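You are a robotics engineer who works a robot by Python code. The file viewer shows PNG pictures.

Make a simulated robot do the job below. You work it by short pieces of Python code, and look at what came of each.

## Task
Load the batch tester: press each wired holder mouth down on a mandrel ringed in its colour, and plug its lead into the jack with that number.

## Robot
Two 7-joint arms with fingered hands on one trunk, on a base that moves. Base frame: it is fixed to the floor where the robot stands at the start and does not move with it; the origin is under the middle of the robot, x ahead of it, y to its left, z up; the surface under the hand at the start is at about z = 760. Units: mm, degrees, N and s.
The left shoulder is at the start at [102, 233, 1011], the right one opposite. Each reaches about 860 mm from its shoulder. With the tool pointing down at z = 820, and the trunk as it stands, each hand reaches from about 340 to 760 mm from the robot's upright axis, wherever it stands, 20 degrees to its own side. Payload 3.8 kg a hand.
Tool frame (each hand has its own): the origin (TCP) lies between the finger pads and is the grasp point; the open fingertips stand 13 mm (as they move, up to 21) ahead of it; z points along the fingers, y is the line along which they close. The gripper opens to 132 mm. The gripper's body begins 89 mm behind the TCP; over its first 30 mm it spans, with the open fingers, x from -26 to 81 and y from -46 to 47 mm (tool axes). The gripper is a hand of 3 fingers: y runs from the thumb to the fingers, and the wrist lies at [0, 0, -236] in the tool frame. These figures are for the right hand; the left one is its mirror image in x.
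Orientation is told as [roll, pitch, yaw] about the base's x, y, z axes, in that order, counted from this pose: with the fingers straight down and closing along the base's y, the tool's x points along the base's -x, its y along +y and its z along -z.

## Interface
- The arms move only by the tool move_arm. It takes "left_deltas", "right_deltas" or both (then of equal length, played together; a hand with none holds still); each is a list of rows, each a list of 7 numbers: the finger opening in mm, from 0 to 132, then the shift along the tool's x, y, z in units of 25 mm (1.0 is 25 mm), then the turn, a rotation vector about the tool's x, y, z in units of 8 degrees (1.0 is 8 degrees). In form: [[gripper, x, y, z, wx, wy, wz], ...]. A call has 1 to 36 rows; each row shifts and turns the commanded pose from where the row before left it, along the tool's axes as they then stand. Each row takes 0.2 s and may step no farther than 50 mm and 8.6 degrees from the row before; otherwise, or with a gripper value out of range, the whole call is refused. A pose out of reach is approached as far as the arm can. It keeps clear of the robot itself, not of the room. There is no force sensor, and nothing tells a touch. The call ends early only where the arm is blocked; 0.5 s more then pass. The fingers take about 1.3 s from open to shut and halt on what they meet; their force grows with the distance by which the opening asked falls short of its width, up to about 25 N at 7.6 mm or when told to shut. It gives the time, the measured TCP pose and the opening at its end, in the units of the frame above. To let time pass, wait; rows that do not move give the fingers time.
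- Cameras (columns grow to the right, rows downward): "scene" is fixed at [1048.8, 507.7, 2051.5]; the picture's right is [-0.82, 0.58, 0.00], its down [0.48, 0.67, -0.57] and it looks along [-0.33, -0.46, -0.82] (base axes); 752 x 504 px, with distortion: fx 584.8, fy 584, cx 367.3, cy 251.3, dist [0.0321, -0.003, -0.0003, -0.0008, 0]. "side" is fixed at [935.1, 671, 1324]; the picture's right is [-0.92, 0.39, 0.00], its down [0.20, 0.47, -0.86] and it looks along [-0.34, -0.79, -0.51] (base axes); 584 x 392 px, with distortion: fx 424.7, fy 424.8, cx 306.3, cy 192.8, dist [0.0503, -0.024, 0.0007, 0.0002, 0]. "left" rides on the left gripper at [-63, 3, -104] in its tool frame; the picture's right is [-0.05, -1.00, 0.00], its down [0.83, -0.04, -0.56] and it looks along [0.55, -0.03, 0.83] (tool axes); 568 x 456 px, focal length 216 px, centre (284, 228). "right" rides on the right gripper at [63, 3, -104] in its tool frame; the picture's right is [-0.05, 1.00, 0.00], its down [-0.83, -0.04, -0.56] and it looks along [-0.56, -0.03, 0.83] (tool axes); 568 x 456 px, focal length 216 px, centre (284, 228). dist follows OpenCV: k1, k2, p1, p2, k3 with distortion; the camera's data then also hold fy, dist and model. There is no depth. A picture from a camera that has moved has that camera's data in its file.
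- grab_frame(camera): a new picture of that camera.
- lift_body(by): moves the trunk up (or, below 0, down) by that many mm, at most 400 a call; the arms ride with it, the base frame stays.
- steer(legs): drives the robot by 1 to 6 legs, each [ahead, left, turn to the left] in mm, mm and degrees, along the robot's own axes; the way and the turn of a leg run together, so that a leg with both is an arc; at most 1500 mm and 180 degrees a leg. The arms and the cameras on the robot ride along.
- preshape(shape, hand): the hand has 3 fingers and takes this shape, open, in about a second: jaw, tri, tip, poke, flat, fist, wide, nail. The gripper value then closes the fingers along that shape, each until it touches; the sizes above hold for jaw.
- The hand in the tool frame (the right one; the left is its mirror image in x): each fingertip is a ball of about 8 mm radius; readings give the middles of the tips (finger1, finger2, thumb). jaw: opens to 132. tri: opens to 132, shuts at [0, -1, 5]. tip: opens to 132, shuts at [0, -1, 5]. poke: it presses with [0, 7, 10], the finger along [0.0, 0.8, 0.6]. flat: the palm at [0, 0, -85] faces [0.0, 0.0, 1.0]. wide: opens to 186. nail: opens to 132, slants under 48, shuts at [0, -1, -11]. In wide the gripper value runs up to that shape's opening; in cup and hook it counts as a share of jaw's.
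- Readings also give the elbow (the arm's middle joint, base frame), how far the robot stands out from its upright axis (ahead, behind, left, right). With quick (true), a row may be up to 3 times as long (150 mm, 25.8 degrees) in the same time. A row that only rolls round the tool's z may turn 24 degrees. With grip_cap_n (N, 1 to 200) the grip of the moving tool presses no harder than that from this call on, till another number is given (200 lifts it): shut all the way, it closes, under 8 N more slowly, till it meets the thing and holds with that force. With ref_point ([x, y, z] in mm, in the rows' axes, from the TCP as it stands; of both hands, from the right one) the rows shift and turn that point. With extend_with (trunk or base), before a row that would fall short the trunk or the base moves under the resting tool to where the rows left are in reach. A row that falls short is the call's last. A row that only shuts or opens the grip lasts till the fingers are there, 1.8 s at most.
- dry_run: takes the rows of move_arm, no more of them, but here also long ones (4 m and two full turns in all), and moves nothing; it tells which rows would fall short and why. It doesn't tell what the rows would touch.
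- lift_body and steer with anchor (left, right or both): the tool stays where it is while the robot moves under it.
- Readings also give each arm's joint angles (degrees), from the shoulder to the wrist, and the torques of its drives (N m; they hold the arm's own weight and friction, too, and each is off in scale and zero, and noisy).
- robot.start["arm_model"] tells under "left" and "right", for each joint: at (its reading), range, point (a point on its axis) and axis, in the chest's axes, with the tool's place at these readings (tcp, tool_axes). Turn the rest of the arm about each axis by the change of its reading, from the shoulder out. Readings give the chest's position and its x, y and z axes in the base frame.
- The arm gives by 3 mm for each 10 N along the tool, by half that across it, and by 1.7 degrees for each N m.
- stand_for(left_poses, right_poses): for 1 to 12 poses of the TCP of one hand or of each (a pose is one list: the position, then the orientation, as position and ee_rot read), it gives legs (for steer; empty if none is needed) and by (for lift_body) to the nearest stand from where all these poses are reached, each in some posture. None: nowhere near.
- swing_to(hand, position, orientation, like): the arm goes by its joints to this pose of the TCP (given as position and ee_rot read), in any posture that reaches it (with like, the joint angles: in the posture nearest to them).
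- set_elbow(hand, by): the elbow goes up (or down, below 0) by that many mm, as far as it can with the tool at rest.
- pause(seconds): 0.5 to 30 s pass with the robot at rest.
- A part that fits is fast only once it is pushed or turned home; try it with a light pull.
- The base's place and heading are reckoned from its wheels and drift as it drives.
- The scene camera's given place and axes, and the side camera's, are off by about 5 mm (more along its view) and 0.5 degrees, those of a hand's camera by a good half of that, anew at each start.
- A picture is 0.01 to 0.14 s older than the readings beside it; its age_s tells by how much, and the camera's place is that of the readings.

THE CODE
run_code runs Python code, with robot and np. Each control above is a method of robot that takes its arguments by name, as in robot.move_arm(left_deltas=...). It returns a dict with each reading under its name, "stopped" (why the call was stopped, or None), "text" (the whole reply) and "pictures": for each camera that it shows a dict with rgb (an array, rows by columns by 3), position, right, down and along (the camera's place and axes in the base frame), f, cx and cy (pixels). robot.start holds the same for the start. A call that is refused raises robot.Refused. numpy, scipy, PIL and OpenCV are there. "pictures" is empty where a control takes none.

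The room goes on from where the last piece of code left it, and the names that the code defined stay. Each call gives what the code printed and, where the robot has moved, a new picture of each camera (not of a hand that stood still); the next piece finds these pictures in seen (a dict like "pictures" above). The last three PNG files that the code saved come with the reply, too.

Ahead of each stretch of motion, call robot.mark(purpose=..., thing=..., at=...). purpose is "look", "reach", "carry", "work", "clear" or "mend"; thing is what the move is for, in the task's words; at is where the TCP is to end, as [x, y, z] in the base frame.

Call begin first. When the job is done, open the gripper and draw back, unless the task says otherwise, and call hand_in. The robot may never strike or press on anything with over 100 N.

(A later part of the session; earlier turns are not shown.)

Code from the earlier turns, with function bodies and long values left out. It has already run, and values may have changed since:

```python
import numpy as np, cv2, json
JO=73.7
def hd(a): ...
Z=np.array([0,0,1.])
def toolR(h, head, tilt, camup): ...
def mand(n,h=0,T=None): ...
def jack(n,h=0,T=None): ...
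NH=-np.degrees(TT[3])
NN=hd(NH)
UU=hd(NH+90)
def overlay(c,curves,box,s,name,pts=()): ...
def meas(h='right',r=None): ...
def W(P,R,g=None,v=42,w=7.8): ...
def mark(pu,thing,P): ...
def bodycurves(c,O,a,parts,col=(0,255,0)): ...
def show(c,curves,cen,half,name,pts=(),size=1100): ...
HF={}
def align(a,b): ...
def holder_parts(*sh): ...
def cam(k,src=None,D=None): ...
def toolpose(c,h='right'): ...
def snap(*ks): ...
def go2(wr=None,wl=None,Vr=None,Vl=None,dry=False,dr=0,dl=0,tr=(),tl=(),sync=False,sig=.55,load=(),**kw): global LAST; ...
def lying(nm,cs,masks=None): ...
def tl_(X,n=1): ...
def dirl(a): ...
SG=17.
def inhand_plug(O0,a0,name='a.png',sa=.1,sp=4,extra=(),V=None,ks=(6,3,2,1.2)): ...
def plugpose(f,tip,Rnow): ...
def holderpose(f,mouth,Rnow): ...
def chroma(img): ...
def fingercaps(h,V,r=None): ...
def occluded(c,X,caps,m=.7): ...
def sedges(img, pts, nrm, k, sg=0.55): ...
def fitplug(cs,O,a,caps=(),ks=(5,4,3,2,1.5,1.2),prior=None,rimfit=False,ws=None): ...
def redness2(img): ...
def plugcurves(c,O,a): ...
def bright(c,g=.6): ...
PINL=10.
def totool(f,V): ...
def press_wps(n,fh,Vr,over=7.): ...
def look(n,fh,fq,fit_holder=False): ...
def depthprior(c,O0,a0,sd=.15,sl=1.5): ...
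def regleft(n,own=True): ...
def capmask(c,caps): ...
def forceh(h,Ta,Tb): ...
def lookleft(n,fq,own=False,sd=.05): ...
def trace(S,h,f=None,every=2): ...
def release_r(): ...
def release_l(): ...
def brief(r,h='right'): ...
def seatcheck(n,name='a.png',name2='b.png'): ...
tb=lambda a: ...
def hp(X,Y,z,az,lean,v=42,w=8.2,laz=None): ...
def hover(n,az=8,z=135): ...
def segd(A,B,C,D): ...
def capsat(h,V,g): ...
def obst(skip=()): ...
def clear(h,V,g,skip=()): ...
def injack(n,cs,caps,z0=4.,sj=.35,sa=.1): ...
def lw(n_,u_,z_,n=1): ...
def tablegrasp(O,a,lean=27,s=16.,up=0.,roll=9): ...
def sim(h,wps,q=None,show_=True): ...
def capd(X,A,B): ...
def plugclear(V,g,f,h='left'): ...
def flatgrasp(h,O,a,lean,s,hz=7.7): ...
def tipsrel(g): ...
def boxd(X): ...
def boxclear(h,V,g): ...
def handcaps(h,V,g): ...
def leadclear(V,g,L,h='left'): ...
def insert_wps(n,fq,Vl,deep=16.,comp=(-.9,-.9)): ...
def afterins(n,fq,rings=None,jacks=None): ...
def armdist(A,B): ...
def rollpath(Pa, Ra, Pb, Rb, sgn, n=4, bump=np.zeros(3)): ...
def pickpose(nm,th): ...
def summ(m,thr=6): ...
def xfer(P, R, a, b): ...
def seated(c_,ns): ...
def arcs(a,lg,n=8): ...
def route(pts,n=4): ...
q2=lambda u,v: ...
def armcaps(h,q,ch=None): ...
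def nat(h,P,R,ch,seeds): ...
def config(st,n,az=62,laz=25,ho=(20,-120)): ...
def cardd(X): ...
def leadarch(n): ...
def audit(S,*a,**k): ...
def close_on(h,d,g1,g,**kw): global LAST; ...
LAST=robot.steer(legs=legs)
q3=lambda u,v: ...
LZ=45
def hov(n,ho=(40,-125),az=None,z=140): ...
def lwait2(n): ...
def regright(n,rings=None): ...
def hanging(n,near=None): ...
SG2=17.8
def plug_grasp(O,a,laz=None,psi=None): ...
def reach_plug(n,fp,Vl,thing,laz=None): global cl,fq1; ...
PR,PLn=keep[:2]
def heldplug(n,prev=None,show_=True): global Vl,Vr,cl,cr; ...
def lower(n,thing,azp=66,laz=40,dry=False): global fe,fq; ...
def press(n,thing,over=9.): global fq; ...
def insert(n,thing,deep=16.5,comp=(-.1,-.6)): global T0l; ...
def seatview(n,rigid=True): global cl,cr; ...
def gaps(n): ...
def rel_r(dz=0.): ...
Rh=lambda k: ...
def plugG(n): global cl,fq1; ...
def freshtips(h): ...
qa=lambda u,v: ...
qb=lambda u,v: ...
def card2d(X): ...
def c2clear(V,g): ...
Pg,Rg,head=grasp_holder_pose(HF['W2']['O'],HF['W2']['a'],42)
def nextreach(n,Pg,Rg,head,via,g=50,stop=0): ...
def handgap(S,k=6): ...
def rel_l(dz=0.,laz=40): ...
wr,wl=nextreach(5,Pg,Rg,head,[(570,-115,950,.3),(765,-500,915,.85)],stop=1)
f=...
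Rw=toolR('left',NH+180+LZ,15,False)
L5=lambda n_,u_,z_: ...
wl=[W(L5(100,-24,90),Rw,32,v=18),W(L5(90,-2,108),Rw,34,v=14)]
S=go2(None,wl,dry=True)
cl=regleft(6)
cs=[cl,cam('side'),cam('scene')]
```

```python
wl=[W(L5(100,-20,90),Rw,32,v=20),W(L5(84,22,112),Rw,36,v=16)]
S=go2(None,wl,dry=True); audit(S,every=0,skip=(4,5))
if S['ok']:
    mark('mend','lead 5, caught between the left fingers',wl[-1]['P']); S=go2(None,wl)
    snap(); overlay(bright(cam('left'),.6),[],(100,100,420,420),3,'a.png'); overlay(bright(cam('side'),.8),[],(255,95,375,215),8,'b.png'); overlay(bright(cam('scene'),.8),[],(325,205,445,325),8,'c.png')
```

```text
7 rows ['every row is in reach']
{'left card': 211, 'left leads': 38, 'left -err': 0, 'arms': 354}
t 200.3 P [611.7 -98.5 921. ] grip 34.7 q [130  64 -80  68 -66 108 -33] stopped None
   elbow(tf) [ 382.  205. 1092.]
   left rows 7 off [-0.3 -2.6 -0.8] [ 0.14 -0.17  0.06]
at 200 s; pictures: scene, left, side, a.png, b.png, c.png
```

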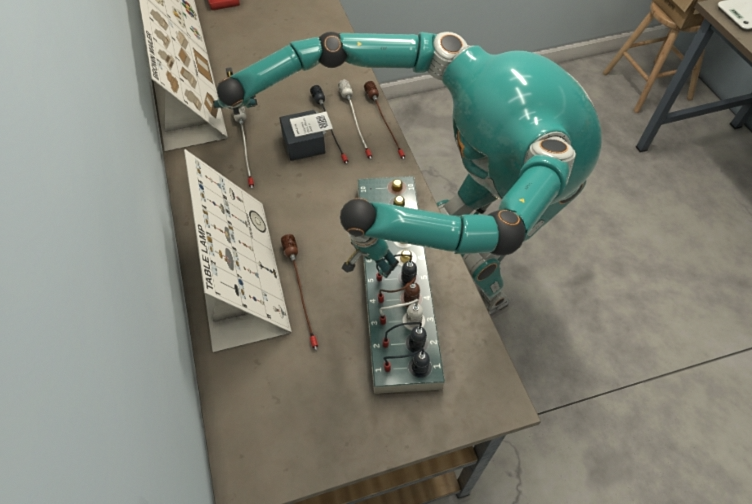

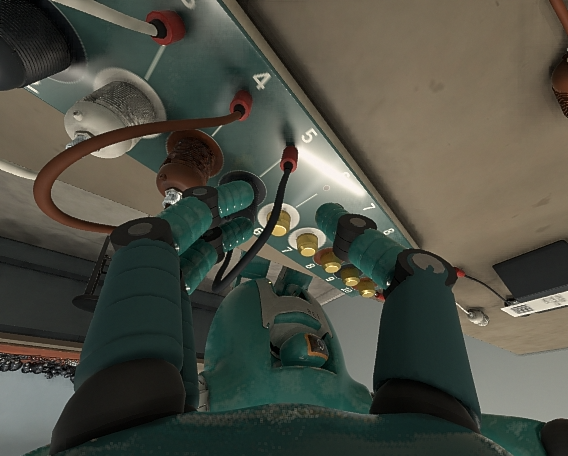

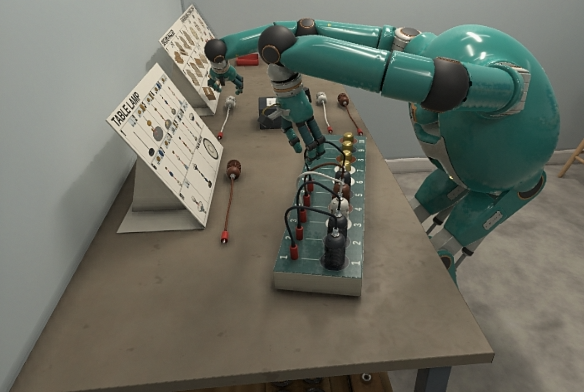

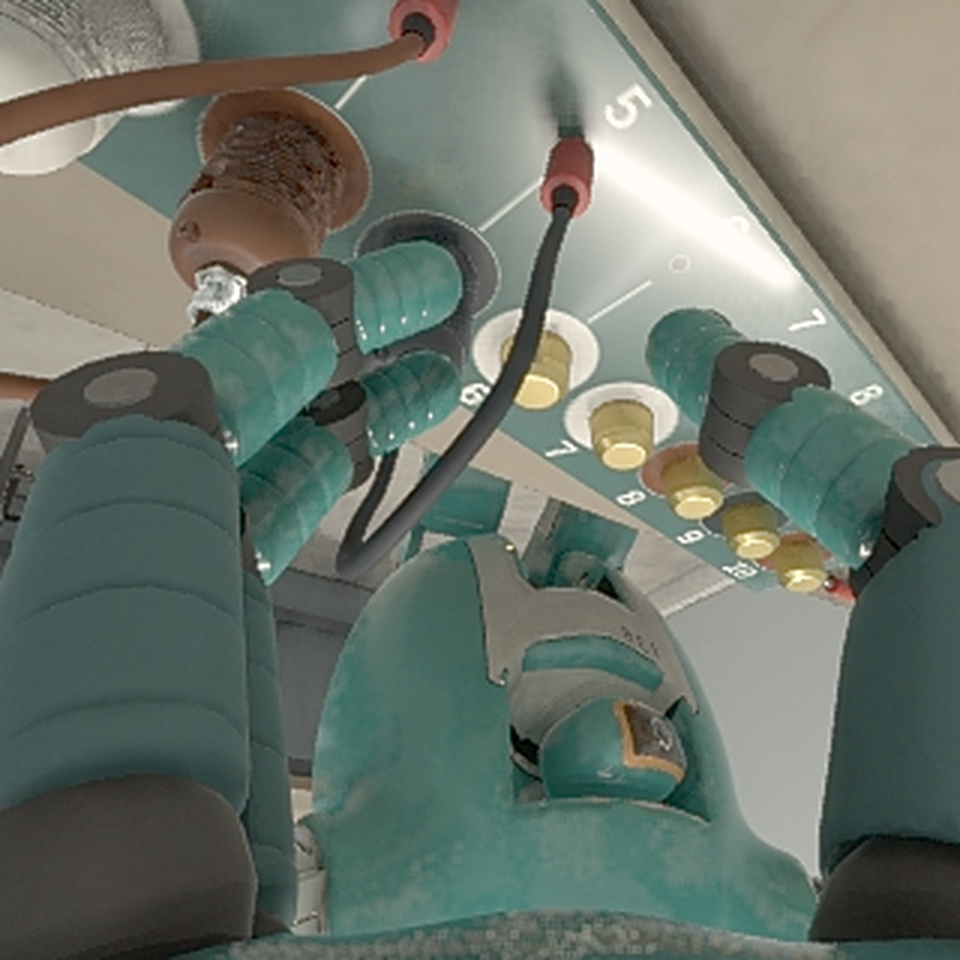

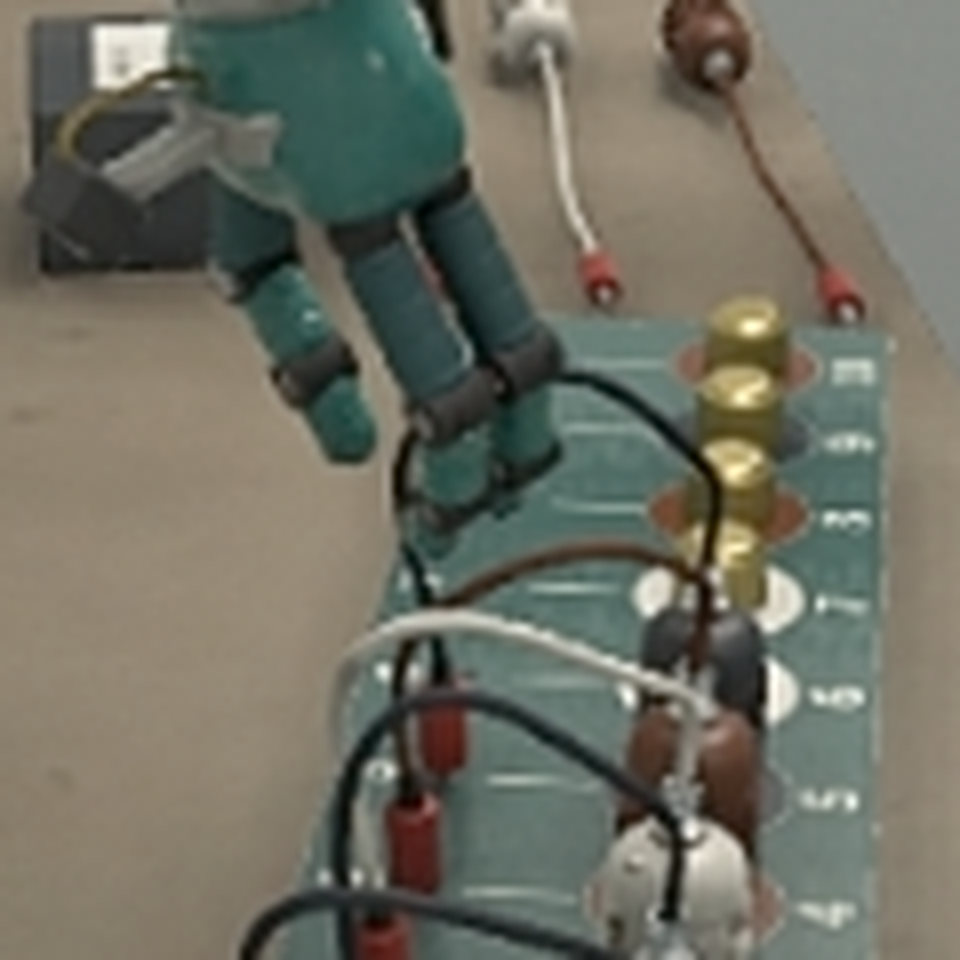

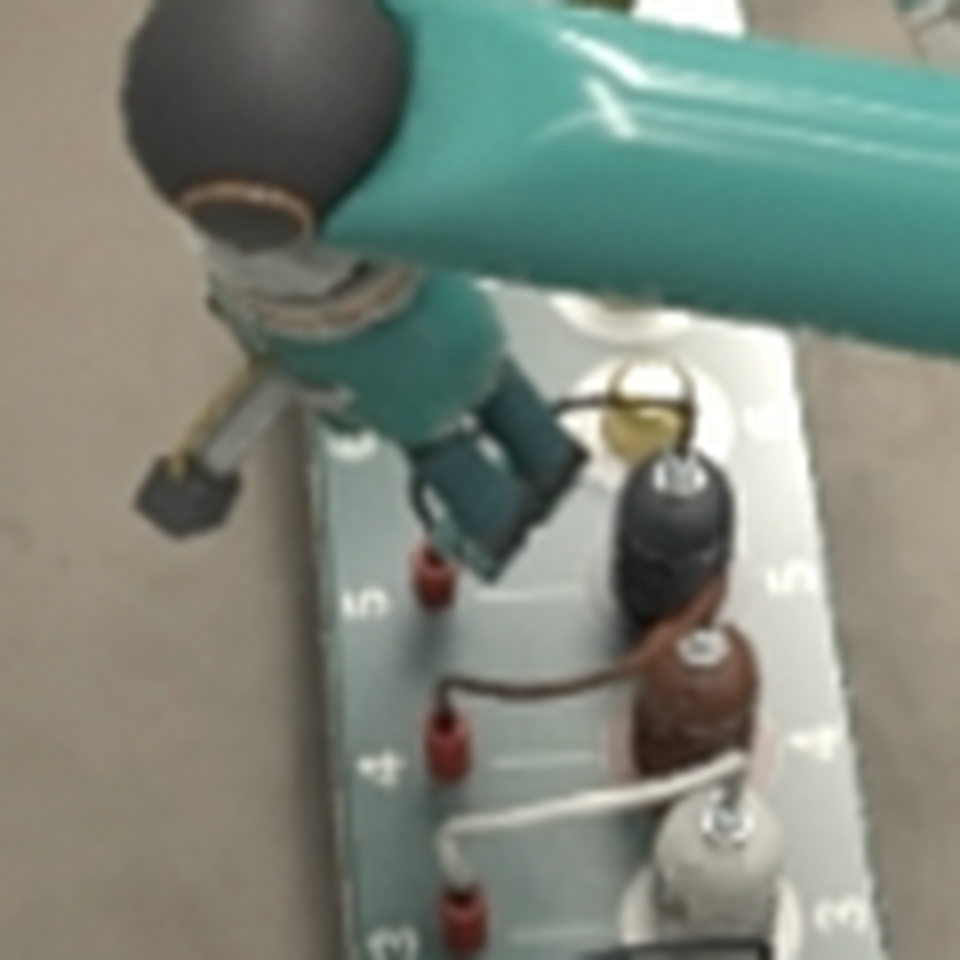

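```python
cl=regleft(5,False); caps=fingercaps('left',toolpose(cl,'left'))
for k in (3,4,5):
    f=injack(k,[cl],caps,z0=1.)
show(bright(cl,.6),plugcurves(cl,jack(5),Z)+plugcurves(cl,jack(4),Z),(jack(5,10)+jack(4,10))/2,50,'a.png',size=1000)
```

```text
reg: shift [ 0.65  0.58 -0.52] rot [-0.06  0.13 -0.02] n 65 [6] med 0.085 jack res [ 0.09 -0.27]
O [654.17  -7.41 813.07] a [ 0.06 -0.02  1.  ] sh [7.1 4. ] n 130 med 0.17 inl 0.96 sd [0.13 0.19 0.64 0.22 0.26]
  front [ 1.36 -0.37  3.25] rim [ 2.83 -0.15 28.4 ] axis [3.36 0.51]
O [623.6  -58.37 811.81] a [ 0.05 -0.01  1.  ] sh [7.1 4. ] n 102 med 0.18 inl 0.97 sd [0.27 0.1  0.86 0.25 0.33]
  front [0.95 0.21 1.98] rim [ 2.22  0.73 27.14] axis [2.89 1.19]
O [ 592.24 -109.04  815.32] a [0.06 0.12 0.99] sh [7.1 4. ] n 87 med 0.18 inl 0.97 sd [0.36 0.2  0.87 0.48 0.5 ]
  front [-0.28  0.64  5.5 ] rim [-0.46  4.03 30.47] axis [-0.41  7.69]
at 200 s; pictures: a.png
```

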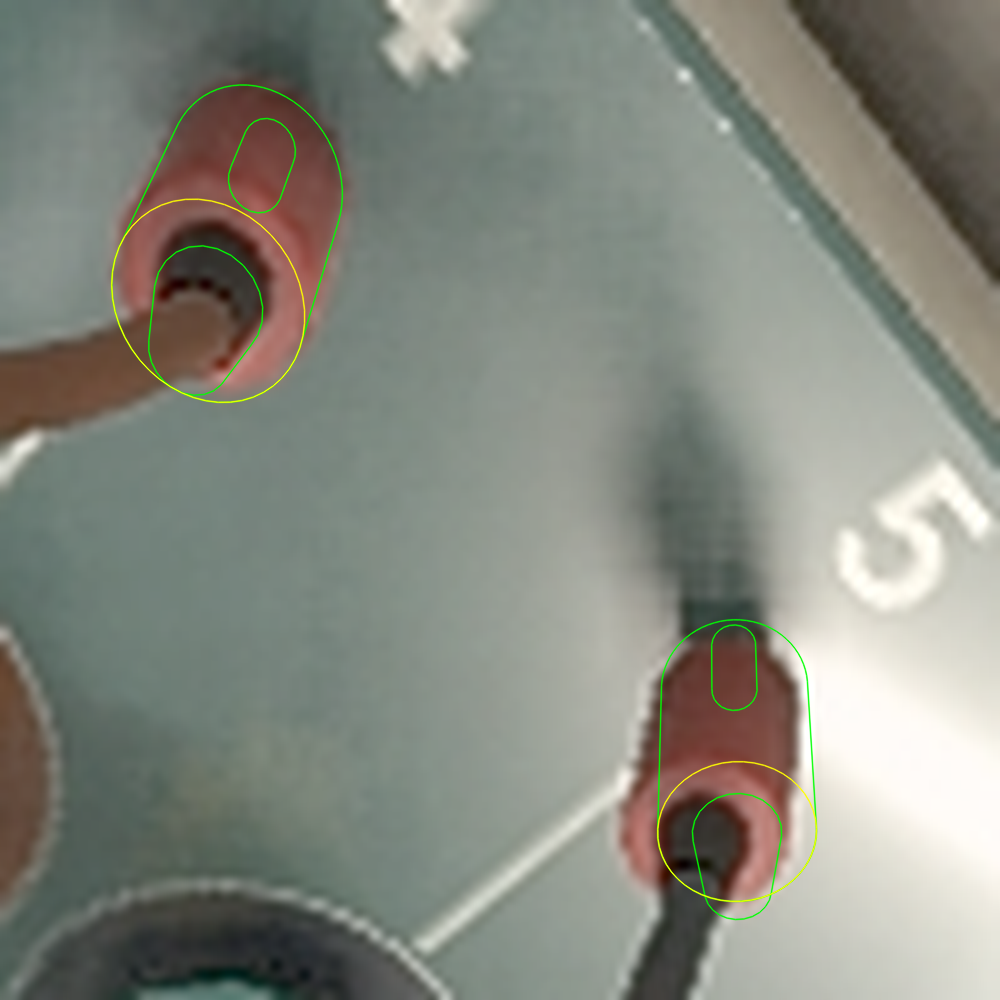

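```python
sd=cam('side'); sc=cam('scene')
for k in (2,3,4,5):
    f=injack(k,[cl,sd,sc] if k>2 else [sd,sc],caps,z0=1.)
show(bright(sd,.7),sum([plugcurves(sd,jack(k),Z) for k in (3,4,5)],[]),jack(4,12),26,'a.png',size=1040)
show(bright(sd,.7),[],jack(4,12),26,'b.png',size=1040)
show(bright(sc,.7),sum([plugcurves(sc,jack(k),Z) for k in (3,4,5)],[]),jack(4,12),32,'c.png',size=1040)
```

```text
O [683.59  45.53 813.73] a [0.01 0.05 1.  ] sh [7.1 4. ] n 36 med 0.13 inl 1.0 sd [0.26 0.38 1.23 3.79 1.08]
  front [-0.23  0.17  3.9 ] rim [-0.55  1.33 29.07] axis [-0.71  2.63]
O [653.84  -6.91 811.38] a [ 0.05 -0.01  1.  ] sh [7.1 4. ] n 165 med 0.22 inl 0.97 sd [0.1  0.14 0.46 0.19 0.24]
  front [ 0.82 -0.1   1.55] rim [ 2.08  0.25 26.72] axis [2.85 0.8 ]
O [623.11 -58.25 810.3 ] a [ 0.05 -0.01  1.  ] sh [7.1 4. ] n 135 med 0.24 inl 0.96 sd [0.18 0.09 0.58 0.27 0.3 ]
  front [0.47 0.07 0.48] rim [ 1.62  0.53 25.65] axis [2.6  1.06]
O [ 592.19 -109.06  815.3 ] a [0.06 0.12 0.99] sh [7.1 4. ] n 112 med 0.21 inl 0.96 sd [0.27 0.18 0.67 0.47 0.49]
  front [-0.32  0.6   5.48] rim [-0.48  4.01 30.44] axis [-0.38  7.76]
at 200 s; pictures: a.png, b.png, c.png
```

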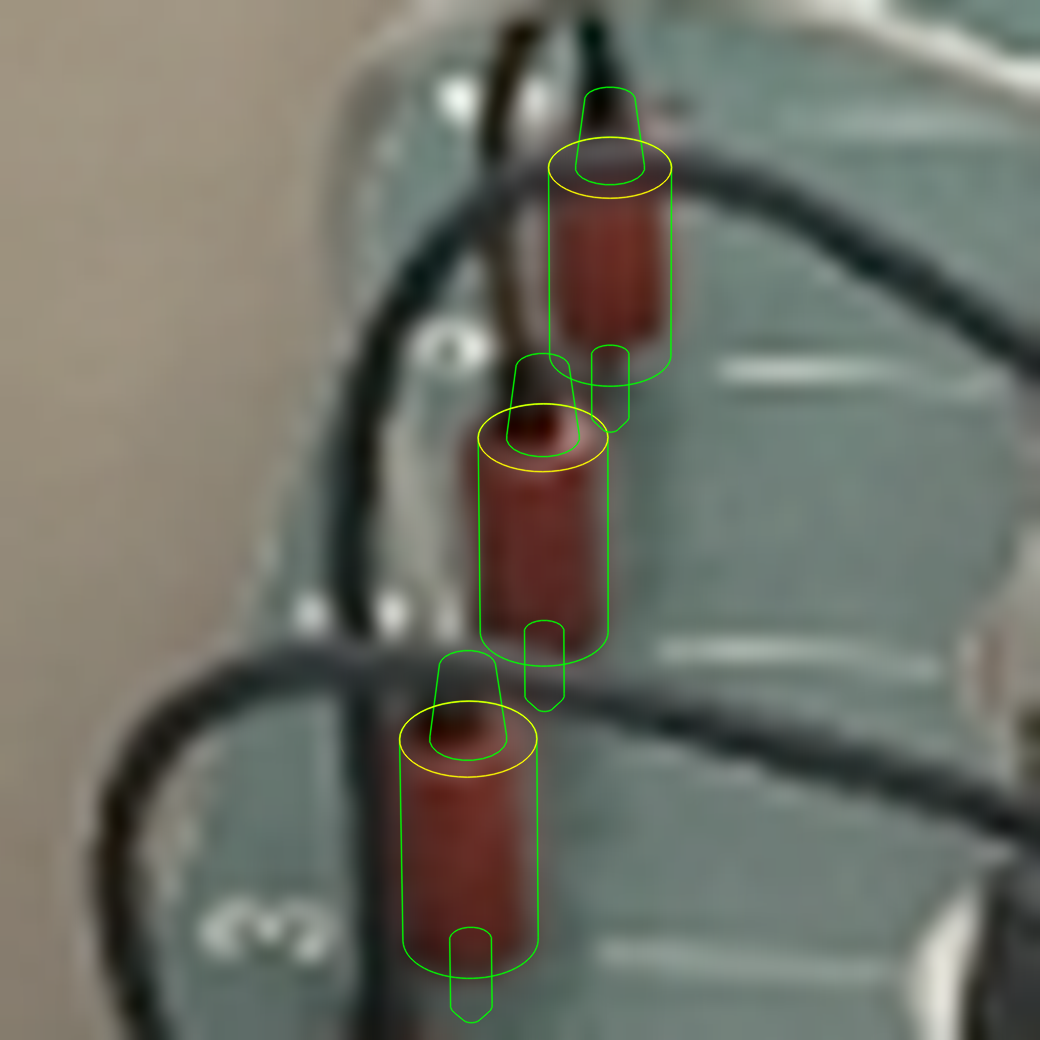

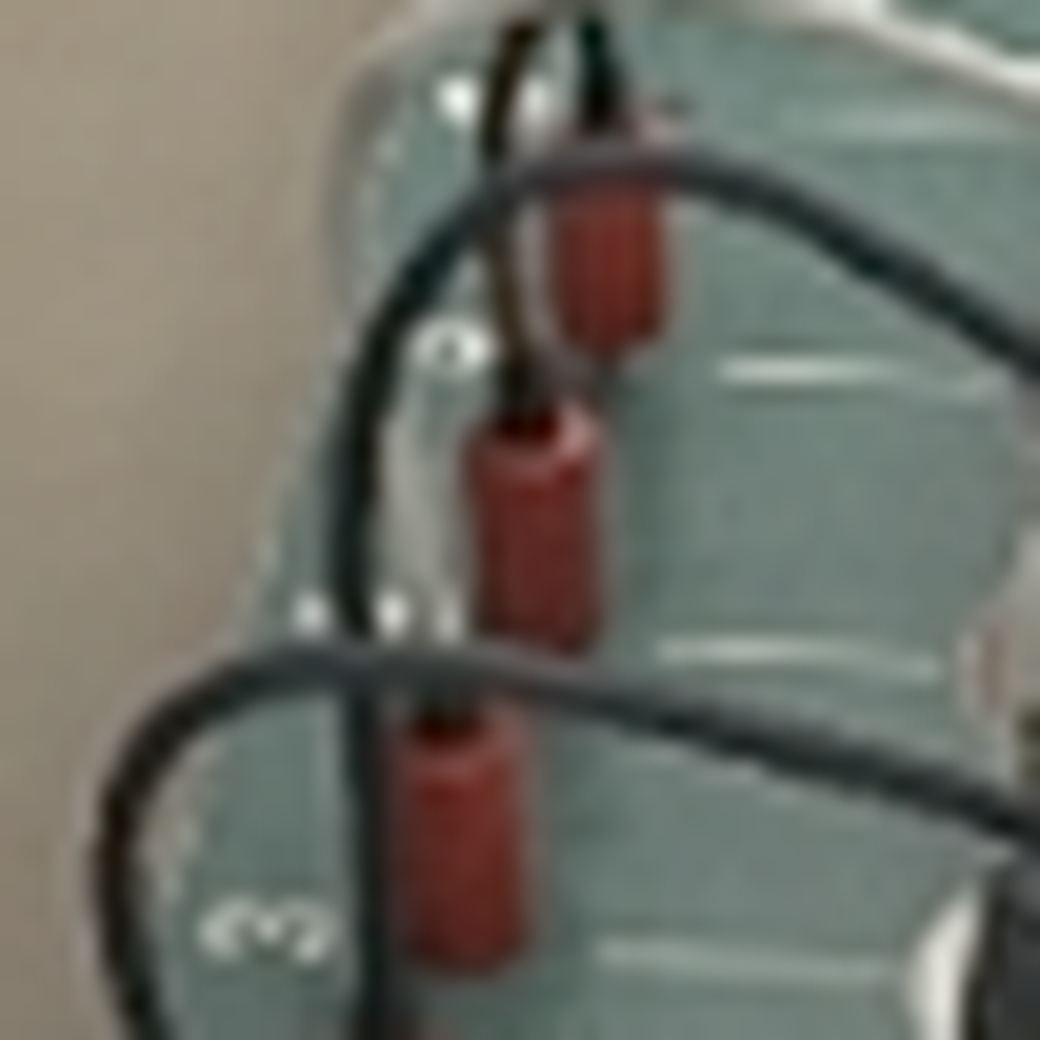

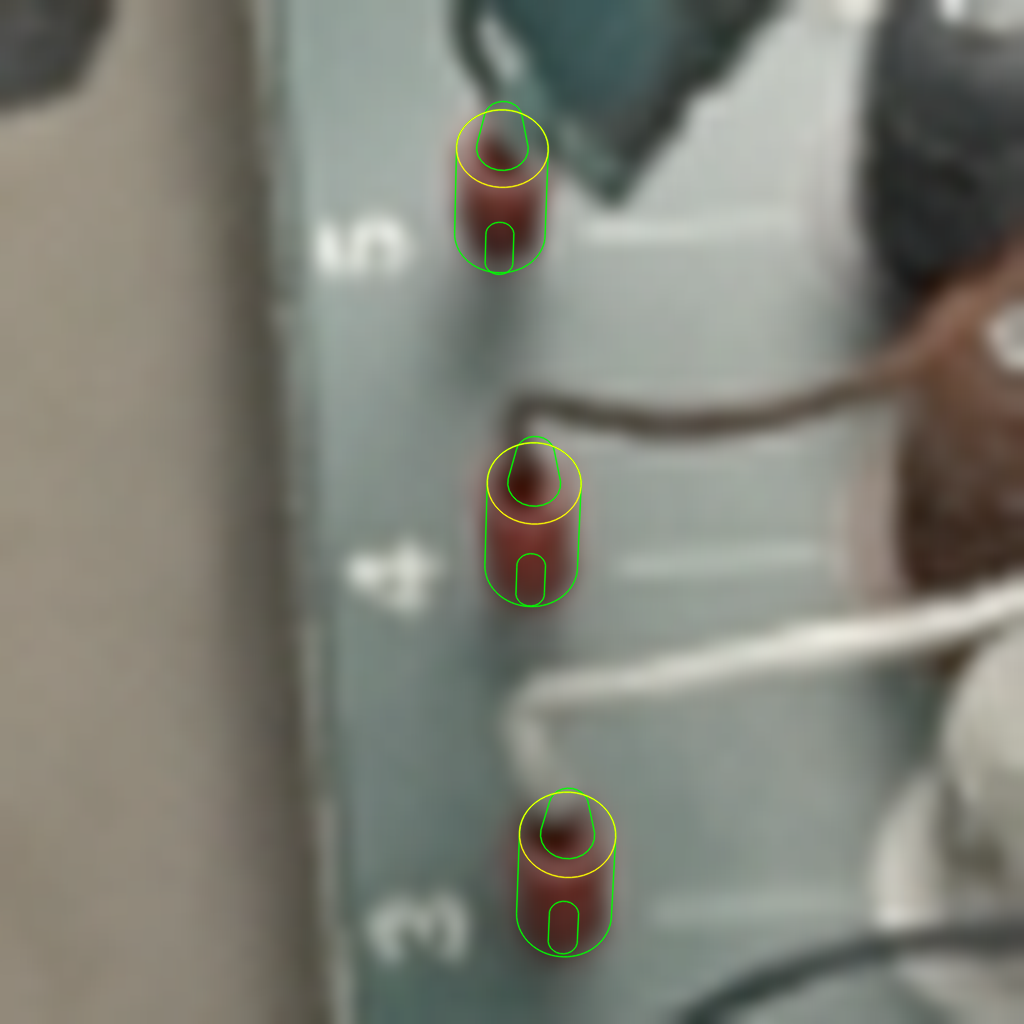

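```python
show(bright(sd,.7),sum([plugcurves(sd,jack(k),Z)[:1] for k in (1,2,3)],[]),jack(2,10),34,'a.png',size=1040)
show(bright(sd,.7),[],jack(2,10),34,'b.png',size=1040)
f5=injack(5,[cl,sd,sc],caps,z0=4.5); Vl=toolpose(cl,'left')
a0=np.array([.33,.12,-.93]); a0/=np.linalg.norm(a0); fg=dict(a=a0,O=np.array([.3,1.8,4.5])-(SG+1.5)*a0); print(SG,SG2,PINL,PLn)
ax=(f5['a']+Z)/np.linalg.norm(f5['a']+Z)
Rp=toolR('left',NH+180+40,16,False); Rp=align(Rp@a0,ax)@Rp; Gp=f5['O']+f5['a']*(SG+1.5); Pp=Gp-Rp@np.array([.3,1.0,4.5]); print(tl_(Pp,5),dirl(Rp[:,2]))
wl=[W(L5(84,14,62),Rp,34,v=22,w=4),W(Pp,Rp,30,v=14)]
S=go2(None,wl,None,Vl,dry=True); audit(S,every=2,skip=(4,5)); print([clear('left',s[:2],s[2],(5,)) for s in S['left'][-3:]])
```

```text
O [ 592.24 -109.03  815.5 ] a [0.07 0.12 0.99] sh [7.1 4. ] n 111 med 0.21 inl 0.96 sd [0.27 0.18 0.68 0.47 0.49]
  front [-0.29  0.65  5.68] rim [-0.41  4.1  30.64] axis [-0.27  7.84]
17.0 17.8 10.0 25.2
[75.9   3.44 27.99] [-0.33 -0.19 -0.93]
7 rows ['every row is in reach']
0 arms 354  | l [613  91 915] q[130  64 -81  67 -65 108 -34] card 232 lead 39 e 0
2 arms 354  | l [612  87 879] q[128  59 -85  62 -64 109 -39] card 201 lead 39 e 0
4 arms 354  | l [606  81 850] q[126  59 -88  64 -63 106 -40] card 188 lead 46 e 0
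6 arms 354  | l [602  78 837] q[126  60 -89  66 -62 104 -39] card 184 lead 50 e 0
{'left card': 185, 'left leads': 38, 'left -err': 0, 'arms': 355}
[([(np.float64(7.0), 'S4', 5), (np.float64(9.1), 'S4', 4)], 'panel', np.float64(24.5)), ([(np.float64(2.9), 'S4', 5), (np.float64(5.6), 'S4', 6)], 'panel', np.float64(14.0)), ([(np.float64(2.8), 'S4', 5), (np.float64(5.3), 'S4', 6)], 'panel', np.float64(10.5))]
at 200 s; pictures: scene, side, a.png, b.png
```

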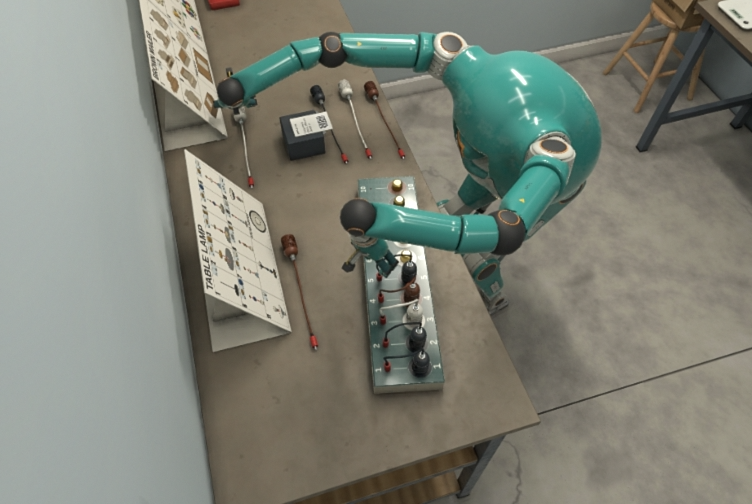

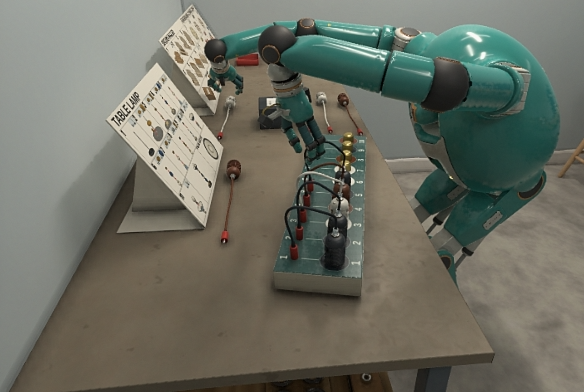

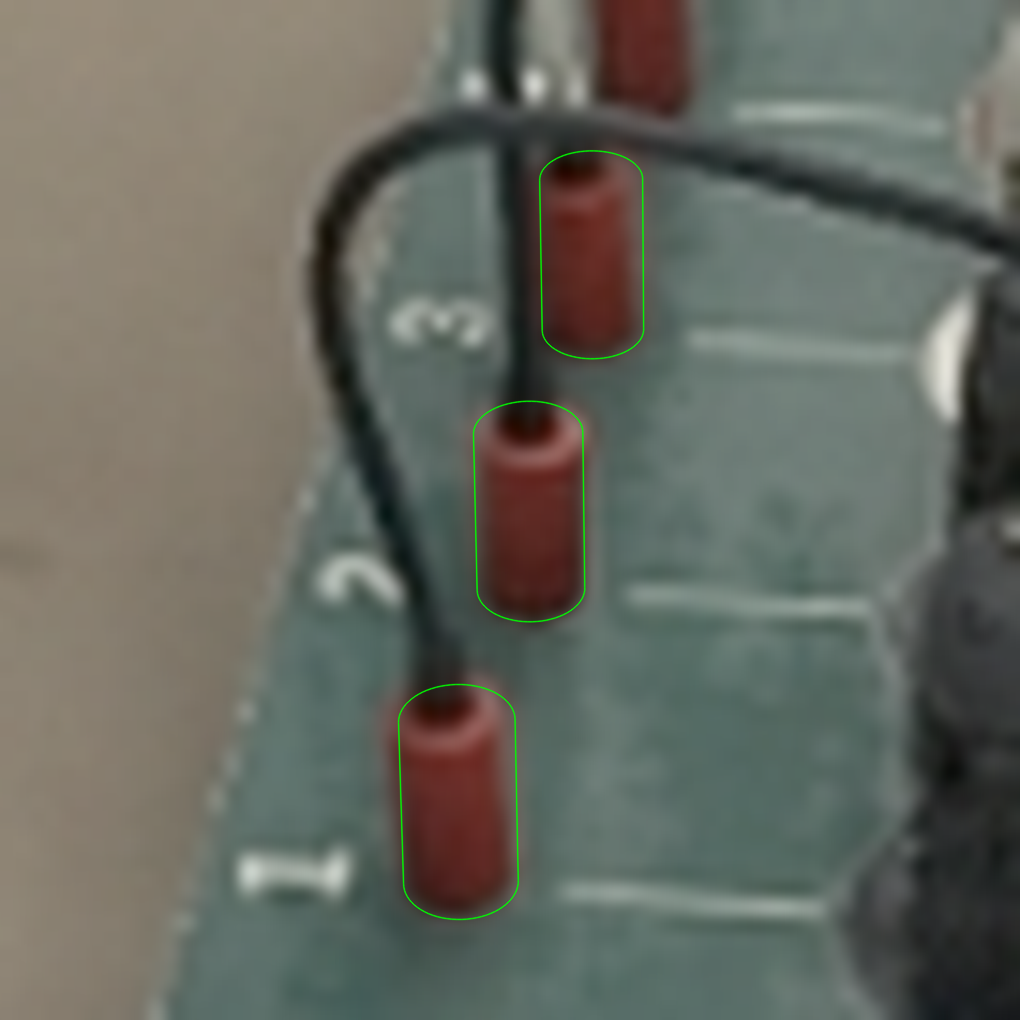

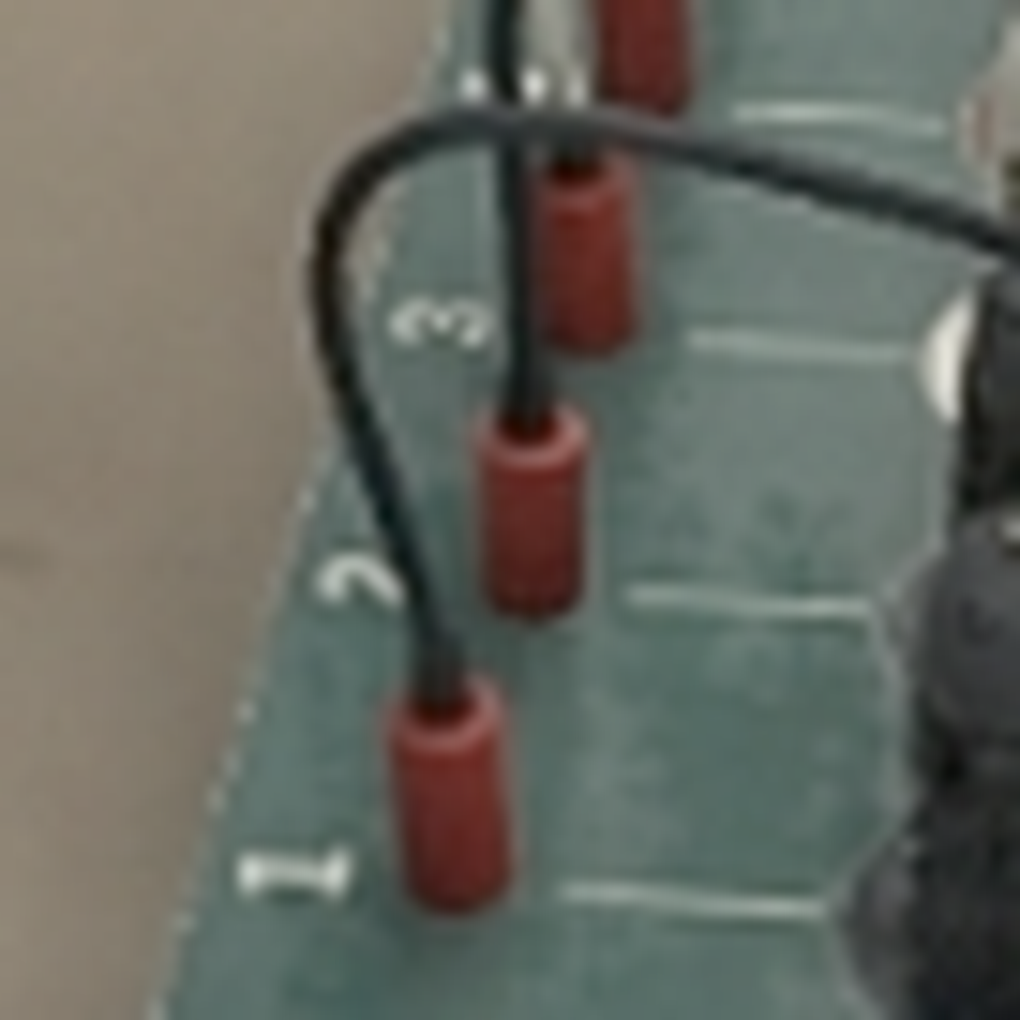

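```python
for laz in (46,52,58):
    Rp=toolR('left',NH+180+laz,16,False); Rp=align(Rp@a0,Z)@Rp; Pp=Gp-Rp@np.array([.3,1.0,4.5])
    wl=[W(L5(84,12,62),Rp,33,v=22,w=4),W(Pp,Rp,29,v=14)]
    S=go2(None,wl,None,Vl,dry=True); qs=audit(S,every=0,skip=(4,5)); print(laz,qs['left'].round(),[clear('left',s[:2],s[2],(5,))[0][0][:2] for s in S['left'][-3:]],min(segd(A,B,mand(5,12),mand(5,45))-r-19.5 for A,B,r in capsat('left',(Pp-Z*8,Rp),29)))
```

```text
7 rows ['every row is in reach']
{'left card': 191, 'left leads': 40, 'left -err': 0, 'arms': 355}
46 [126.  60. -90.  68. -63. 103. -31.] [(np.float64(11.3), 'S4'), (np.float64(7.3), 'S4'), (np.float64(7.0), 'S4')] 20.911291185584737
7 rows ['every row is in reach']
{'left card': 196, 'left leads': 40, 'left -err': 0, 'arms': 355}
52 [126.  61. -89.  69. -62. 102. -25.] [(np.float64(14.1), 'S4'), (np.float64(9.9), 'S4'), (np.float64(9.7), 'S4')] 18.113972805611127
8 rows ['every row is in reach']
{'left card': 201, 'left leads': 40, 'left -err': 0, 'arms': 355}
58 [126.  62. -90.  69. -60. 100. -20.] [(np.float64(16.6), 'S4'), (np.float64(13.0), 'S4'), (np.float64(12.9), 'S4')] 15.604536173450164
at 200 s; pictures: scene, side
```

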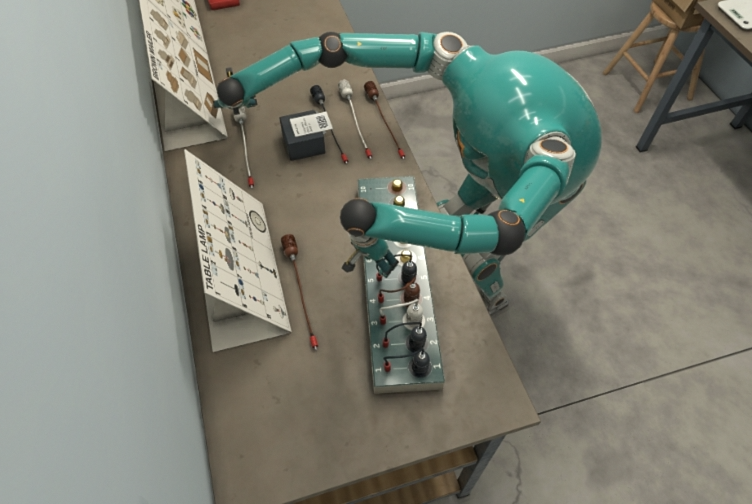

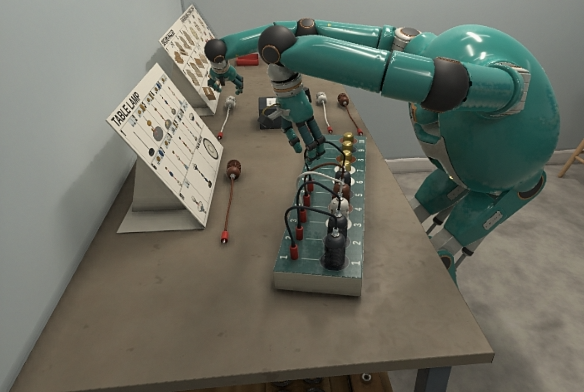

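```python
Rp=toolR('left',NH+180+46,16,False); Rp=align(Rp@a0,Z)@Rp; Pp=Gp-Rp@np.array([.3,1.0,4.5])
wl=[W(L5(97,16,62),Rp,32,v=22,w=4),W(Pp,Rp,29,v=13)]
S=go2(None,wl,None,Vl,dry=True); print([clear('left',s[:2],s[2],(5,))[0][0][:2] for s in S['left']])
if S['ok']:
    mark('mend','plug 5, drawn partly out of its jack',Pp); S=go2(None,wl,None,Vl)
    snap(); cl=regleft(5,False); Vl=toolpose(cl,'left'); caps=fingercaps('left',Vl); f5=injack(5,[cl,cam('side')],caps,z0=5.); fq1=totool(f5,Vl); print('G',fq1['O']+SG2*fq1['a'],fq1['a']); tipsrel(fq1)
    show(bright(cl,.7),plugcurves(cl,f5['O'],f5['a']),f5['O']+Z*10,55,'a.png',pts=f5['E'][0],size=880)
```

```text
8 rows ['every row is in reach']
[(np.float64(53.5), 'S4'), (np.float64(39.9), 'S4'), (np.float64(25.1), 'S4'), (np.float64(16.1), 'S4'), (np.float64(12.4), 'S4'), (np.float64(8.0), 'S4'), (np.float64(6.6), 'S4'), (np.float64(7.0), 'S4')]
t 202.2 P [ 597.6 -107.7  838.3] grip 29.7 q [123  60 -83  68 -67 106 -30] stopped None
   elbow(tf) [ 403.  196. 1055.]
   left rows 8 off [0.  0.3 1.8] [-0.    0.04  0.06]
reg: shift [ 0.12  1.45 -0.23] rot [ 0.02  0.03 -0.02] n 48 [] med 0.08 jack res []
O [ 593.2  -108.7   816.24] a [0.06 0.12 0.99] sh [7.1 4. ] n 141 med 0.12 inl 0.99 sd [0.21 0.07 0.25 0.27 0.3 ]
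  front [0.36 1.42 6.42] rim [ 0.25  4.72 31.4 ] axis [-0.26  7.5 ]
G [ 0.23 -0.17  5.22] [ 0.24  0.21 -0.95]
   tip s 20.6 out -11.9 lat 23.4 dist 26.2
   tip s 24.6 out 11.2 lat 22.0 dist 24.7
   tip s 14.5 out -0.8 lat -23.2 dist 23.3
at 202 s; pictures: scene, left, side, a.png
```

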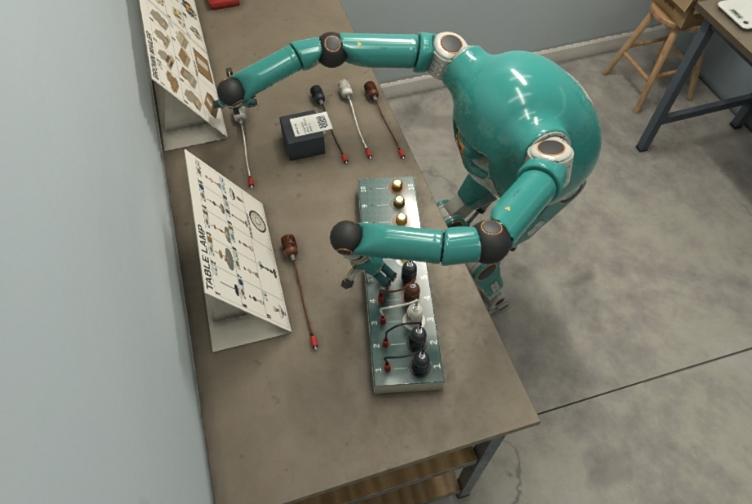

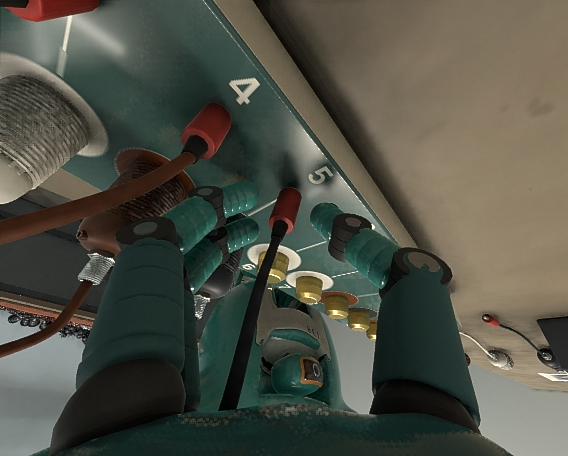

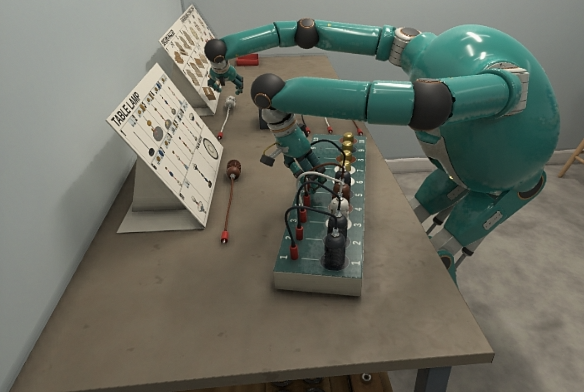

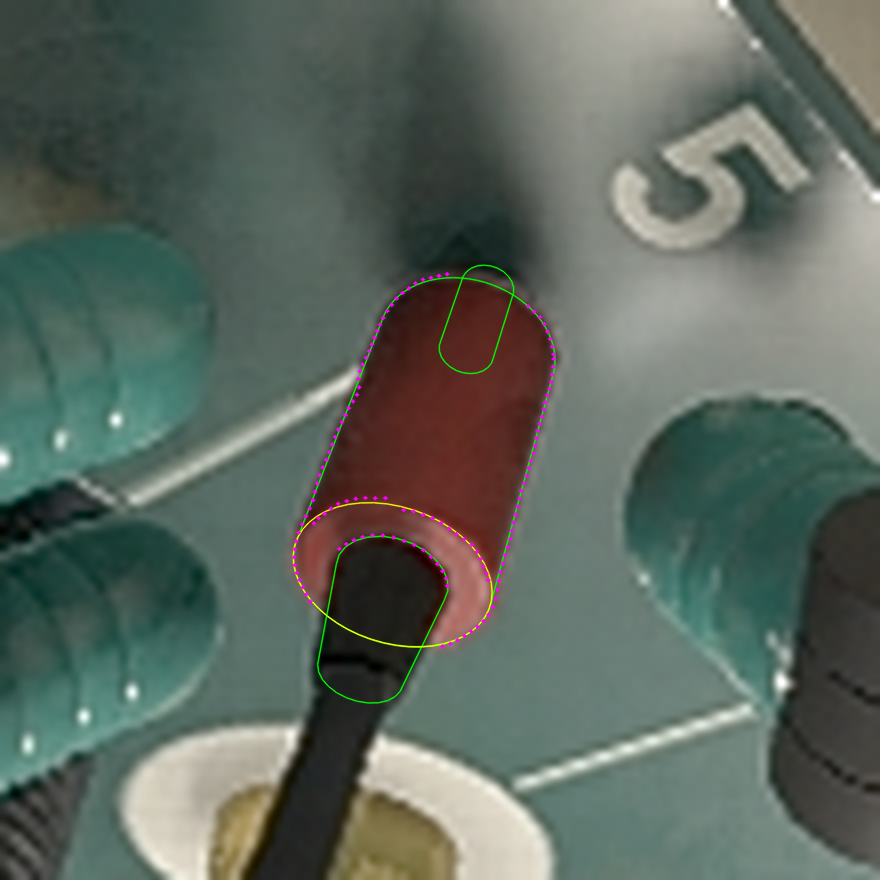

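```python
Gt=jack(5,6.+17.5); d=(Gt-Vl[0])@Vl[1]-np.array([-.3,2.2,4.6]); print(d)
close_on('left',d,22,0,grip_cap_n=200)
snap(); T=freshtips('left'); print(T); LAST['left_fingertips']=T.tolist()
snap(); cl=regleft(5,False); Vl=toolpose(cl,'left'); caps=fingercaps('left',Vl); f5=injack(5,[cl,cam('side')],caps,z0=6.); fq=totool(f5,Vl); print('G',fq['O']+SG2*fq['a'],fq['a']); tipsrel(fq)
show(bright(cl,.7),plugcurves(cl,f5['O'],f5['a']),f5['O']+Z*10,55,'a.png',pts=f5['E'][0],size=880)
```

```text
[ 3.16 -4.83  1.85]
t 203.9 P [ 595.6 -113.1  837.1] grip 4.5 q [123  59 -84  68 -66 105 -29] stopped None
   elbow(tf) [ 399.  196. 1062.]
   [[-13.0, 15.6, 4.2], [12.3, 2.3, 3.3], [0.3, -9.2, 3.7]]
[[-11.4  14.7   6.5]
 [ 11.9   0.7   2.3]
 [  0.7  -8.8   3.5]]
reg: shift [ 0.12  0.98 -1.4 ] rot [-0.12 -0.01 -0.2 ] n 40 [] med 0.075 jack res []
O [ 592.97 -108.91  815.72] a [0.09 0.12 0.99] sh [7.1 4. ] n 90 med 0.11 inl 0.93 sd [0.29 0.09 0.35 0.24 0.33]
  front [0.27 1.12 5.9 ] rim [ 0.72  4.85 30.82] axis [1.02 8.46]
G [-3.48  4.52  4.06] [ 0.21  0.21 -0.95]
   tip s 15.9 out -7.2 lat 10.8 dist 13.0
   tip s 22.0 out 14.6 lat -4.8 dist 15.4
   tip s 16.5 out 4.0 lat -13.3 dist 13.9
at 204 s; pictures: scene, left, side, a.png
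```

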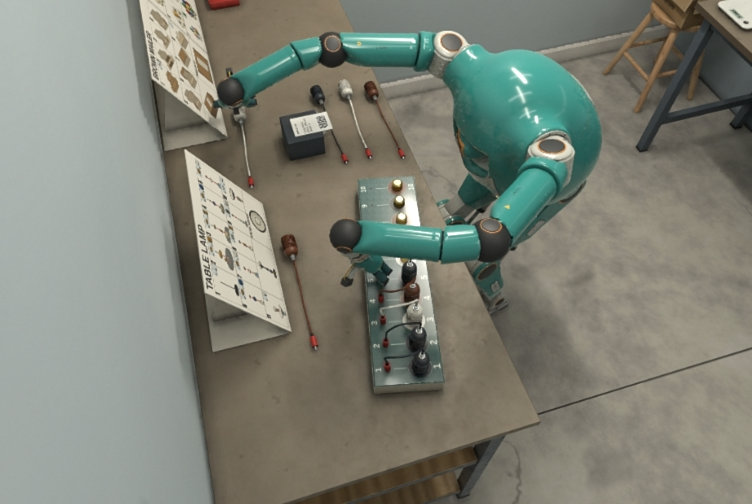

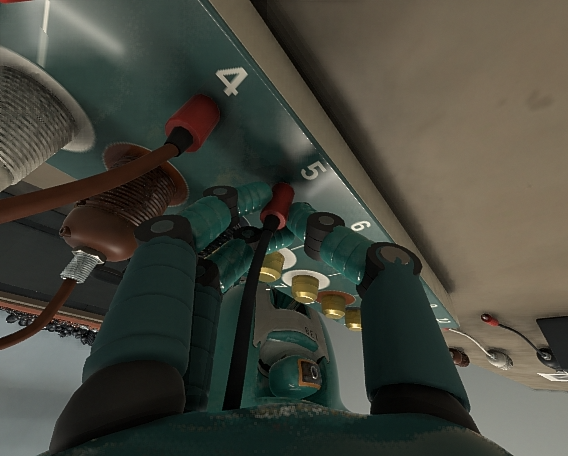

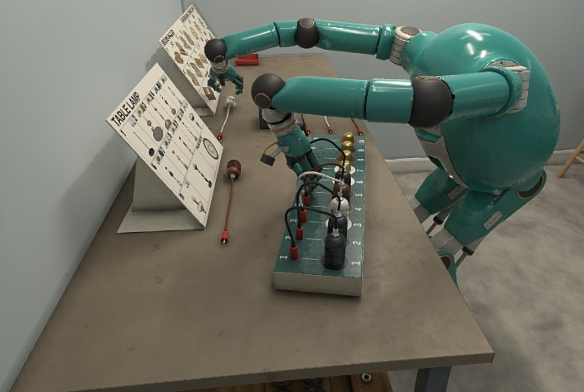

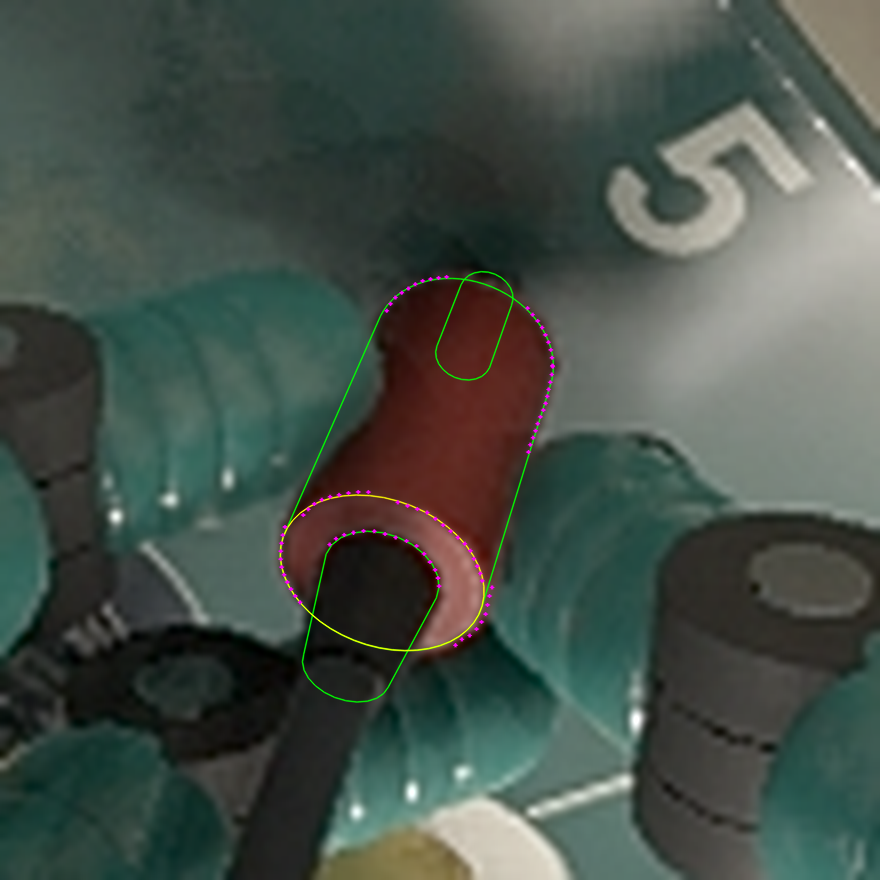

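```python
P1,R1=plugpose(fq,jack(5,-4.),Vl[1]); c=NN*-.1+UU*-.7
wl=[W(P1,R1,v=3,w=2.5),W(P1-Z*5+c,R1,v=3.5),W(P1-Z*13+c*1.3,R1,v=4)]
S=go2(None,wl,None,Vl,dry=True); print(clear('left',S['left'][-1][:2],5,(5,)))
if S['ok']:
    T0l=LAST['left_joint torques']; mark('mend','plug 5 back into its jack',wl[-1]['P']); S=go2(None,wl,None,Vl,load=('left',))
    print('force',forceh('left',T0l,LAST['left_joint torques']),LAST['left_fingertips'])
    snap(); cl=regleft(5,False); V=toolpose(cl,'left'); O0,a0_=V[0]+V[1]@fq['O'],V[1]@fq['a']; print('rigid tip',tl_(O0-PINL*a0_,5)-np.array([JO,0,0]),np.degrees(dirl(a0_)[:2]))
    f5=injack(5,[cl],fingercaps('left',V),z0=1.); show(bright(cl,.7),plugcurves(cl,jack(5),Z),jack(5,10),45,'a.png',size=900)
```

```text
9 rows ['every row is in reach']
([(np.float64(20.3), 'P4', 5), (np.float64(22.9), 'P4', 6)], 'panel', np.float64(-1.0))
t 206.1 P [ 592.8 -117.3  829.2] grip 4.5 q [124  59 -86  75 -72 103 -22] stopped None
   elbow(tf) [ 402.  191. 1062.]
   left rows 9 off [ 0.6 -0.1  5.5] [ 0.24 -0.35 -0.08]
force [ -1.26  -4.12 -12.2 ] [[-13.0, 15.6, 4.2], [11.7, -0.6, 0.4], [0.5, -6.8, 2.9]]
reg: shift [-0.32  1.58 -0.89] rot [-0.11  0.16 -0.08] n 52 [] med 0.065 jack res []
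rigid tip [ -0.    -1.06 -12.37] [-0.01 -0.36]
O [ 592.35 -110.2   809.92] a [-0.02 -0.    1.  ] sh [7.1 4. ] n 88 med 0.13 inl 0.99 sd [0.24 0.07 0.35 0.27 0.33]
  front [ 0.39 -0.3   0.09] rim [ 0.05 -0.53 25.29] axis [-0.78 -0.52]
at 206 s; pictures: scene, left, side, a.png
```

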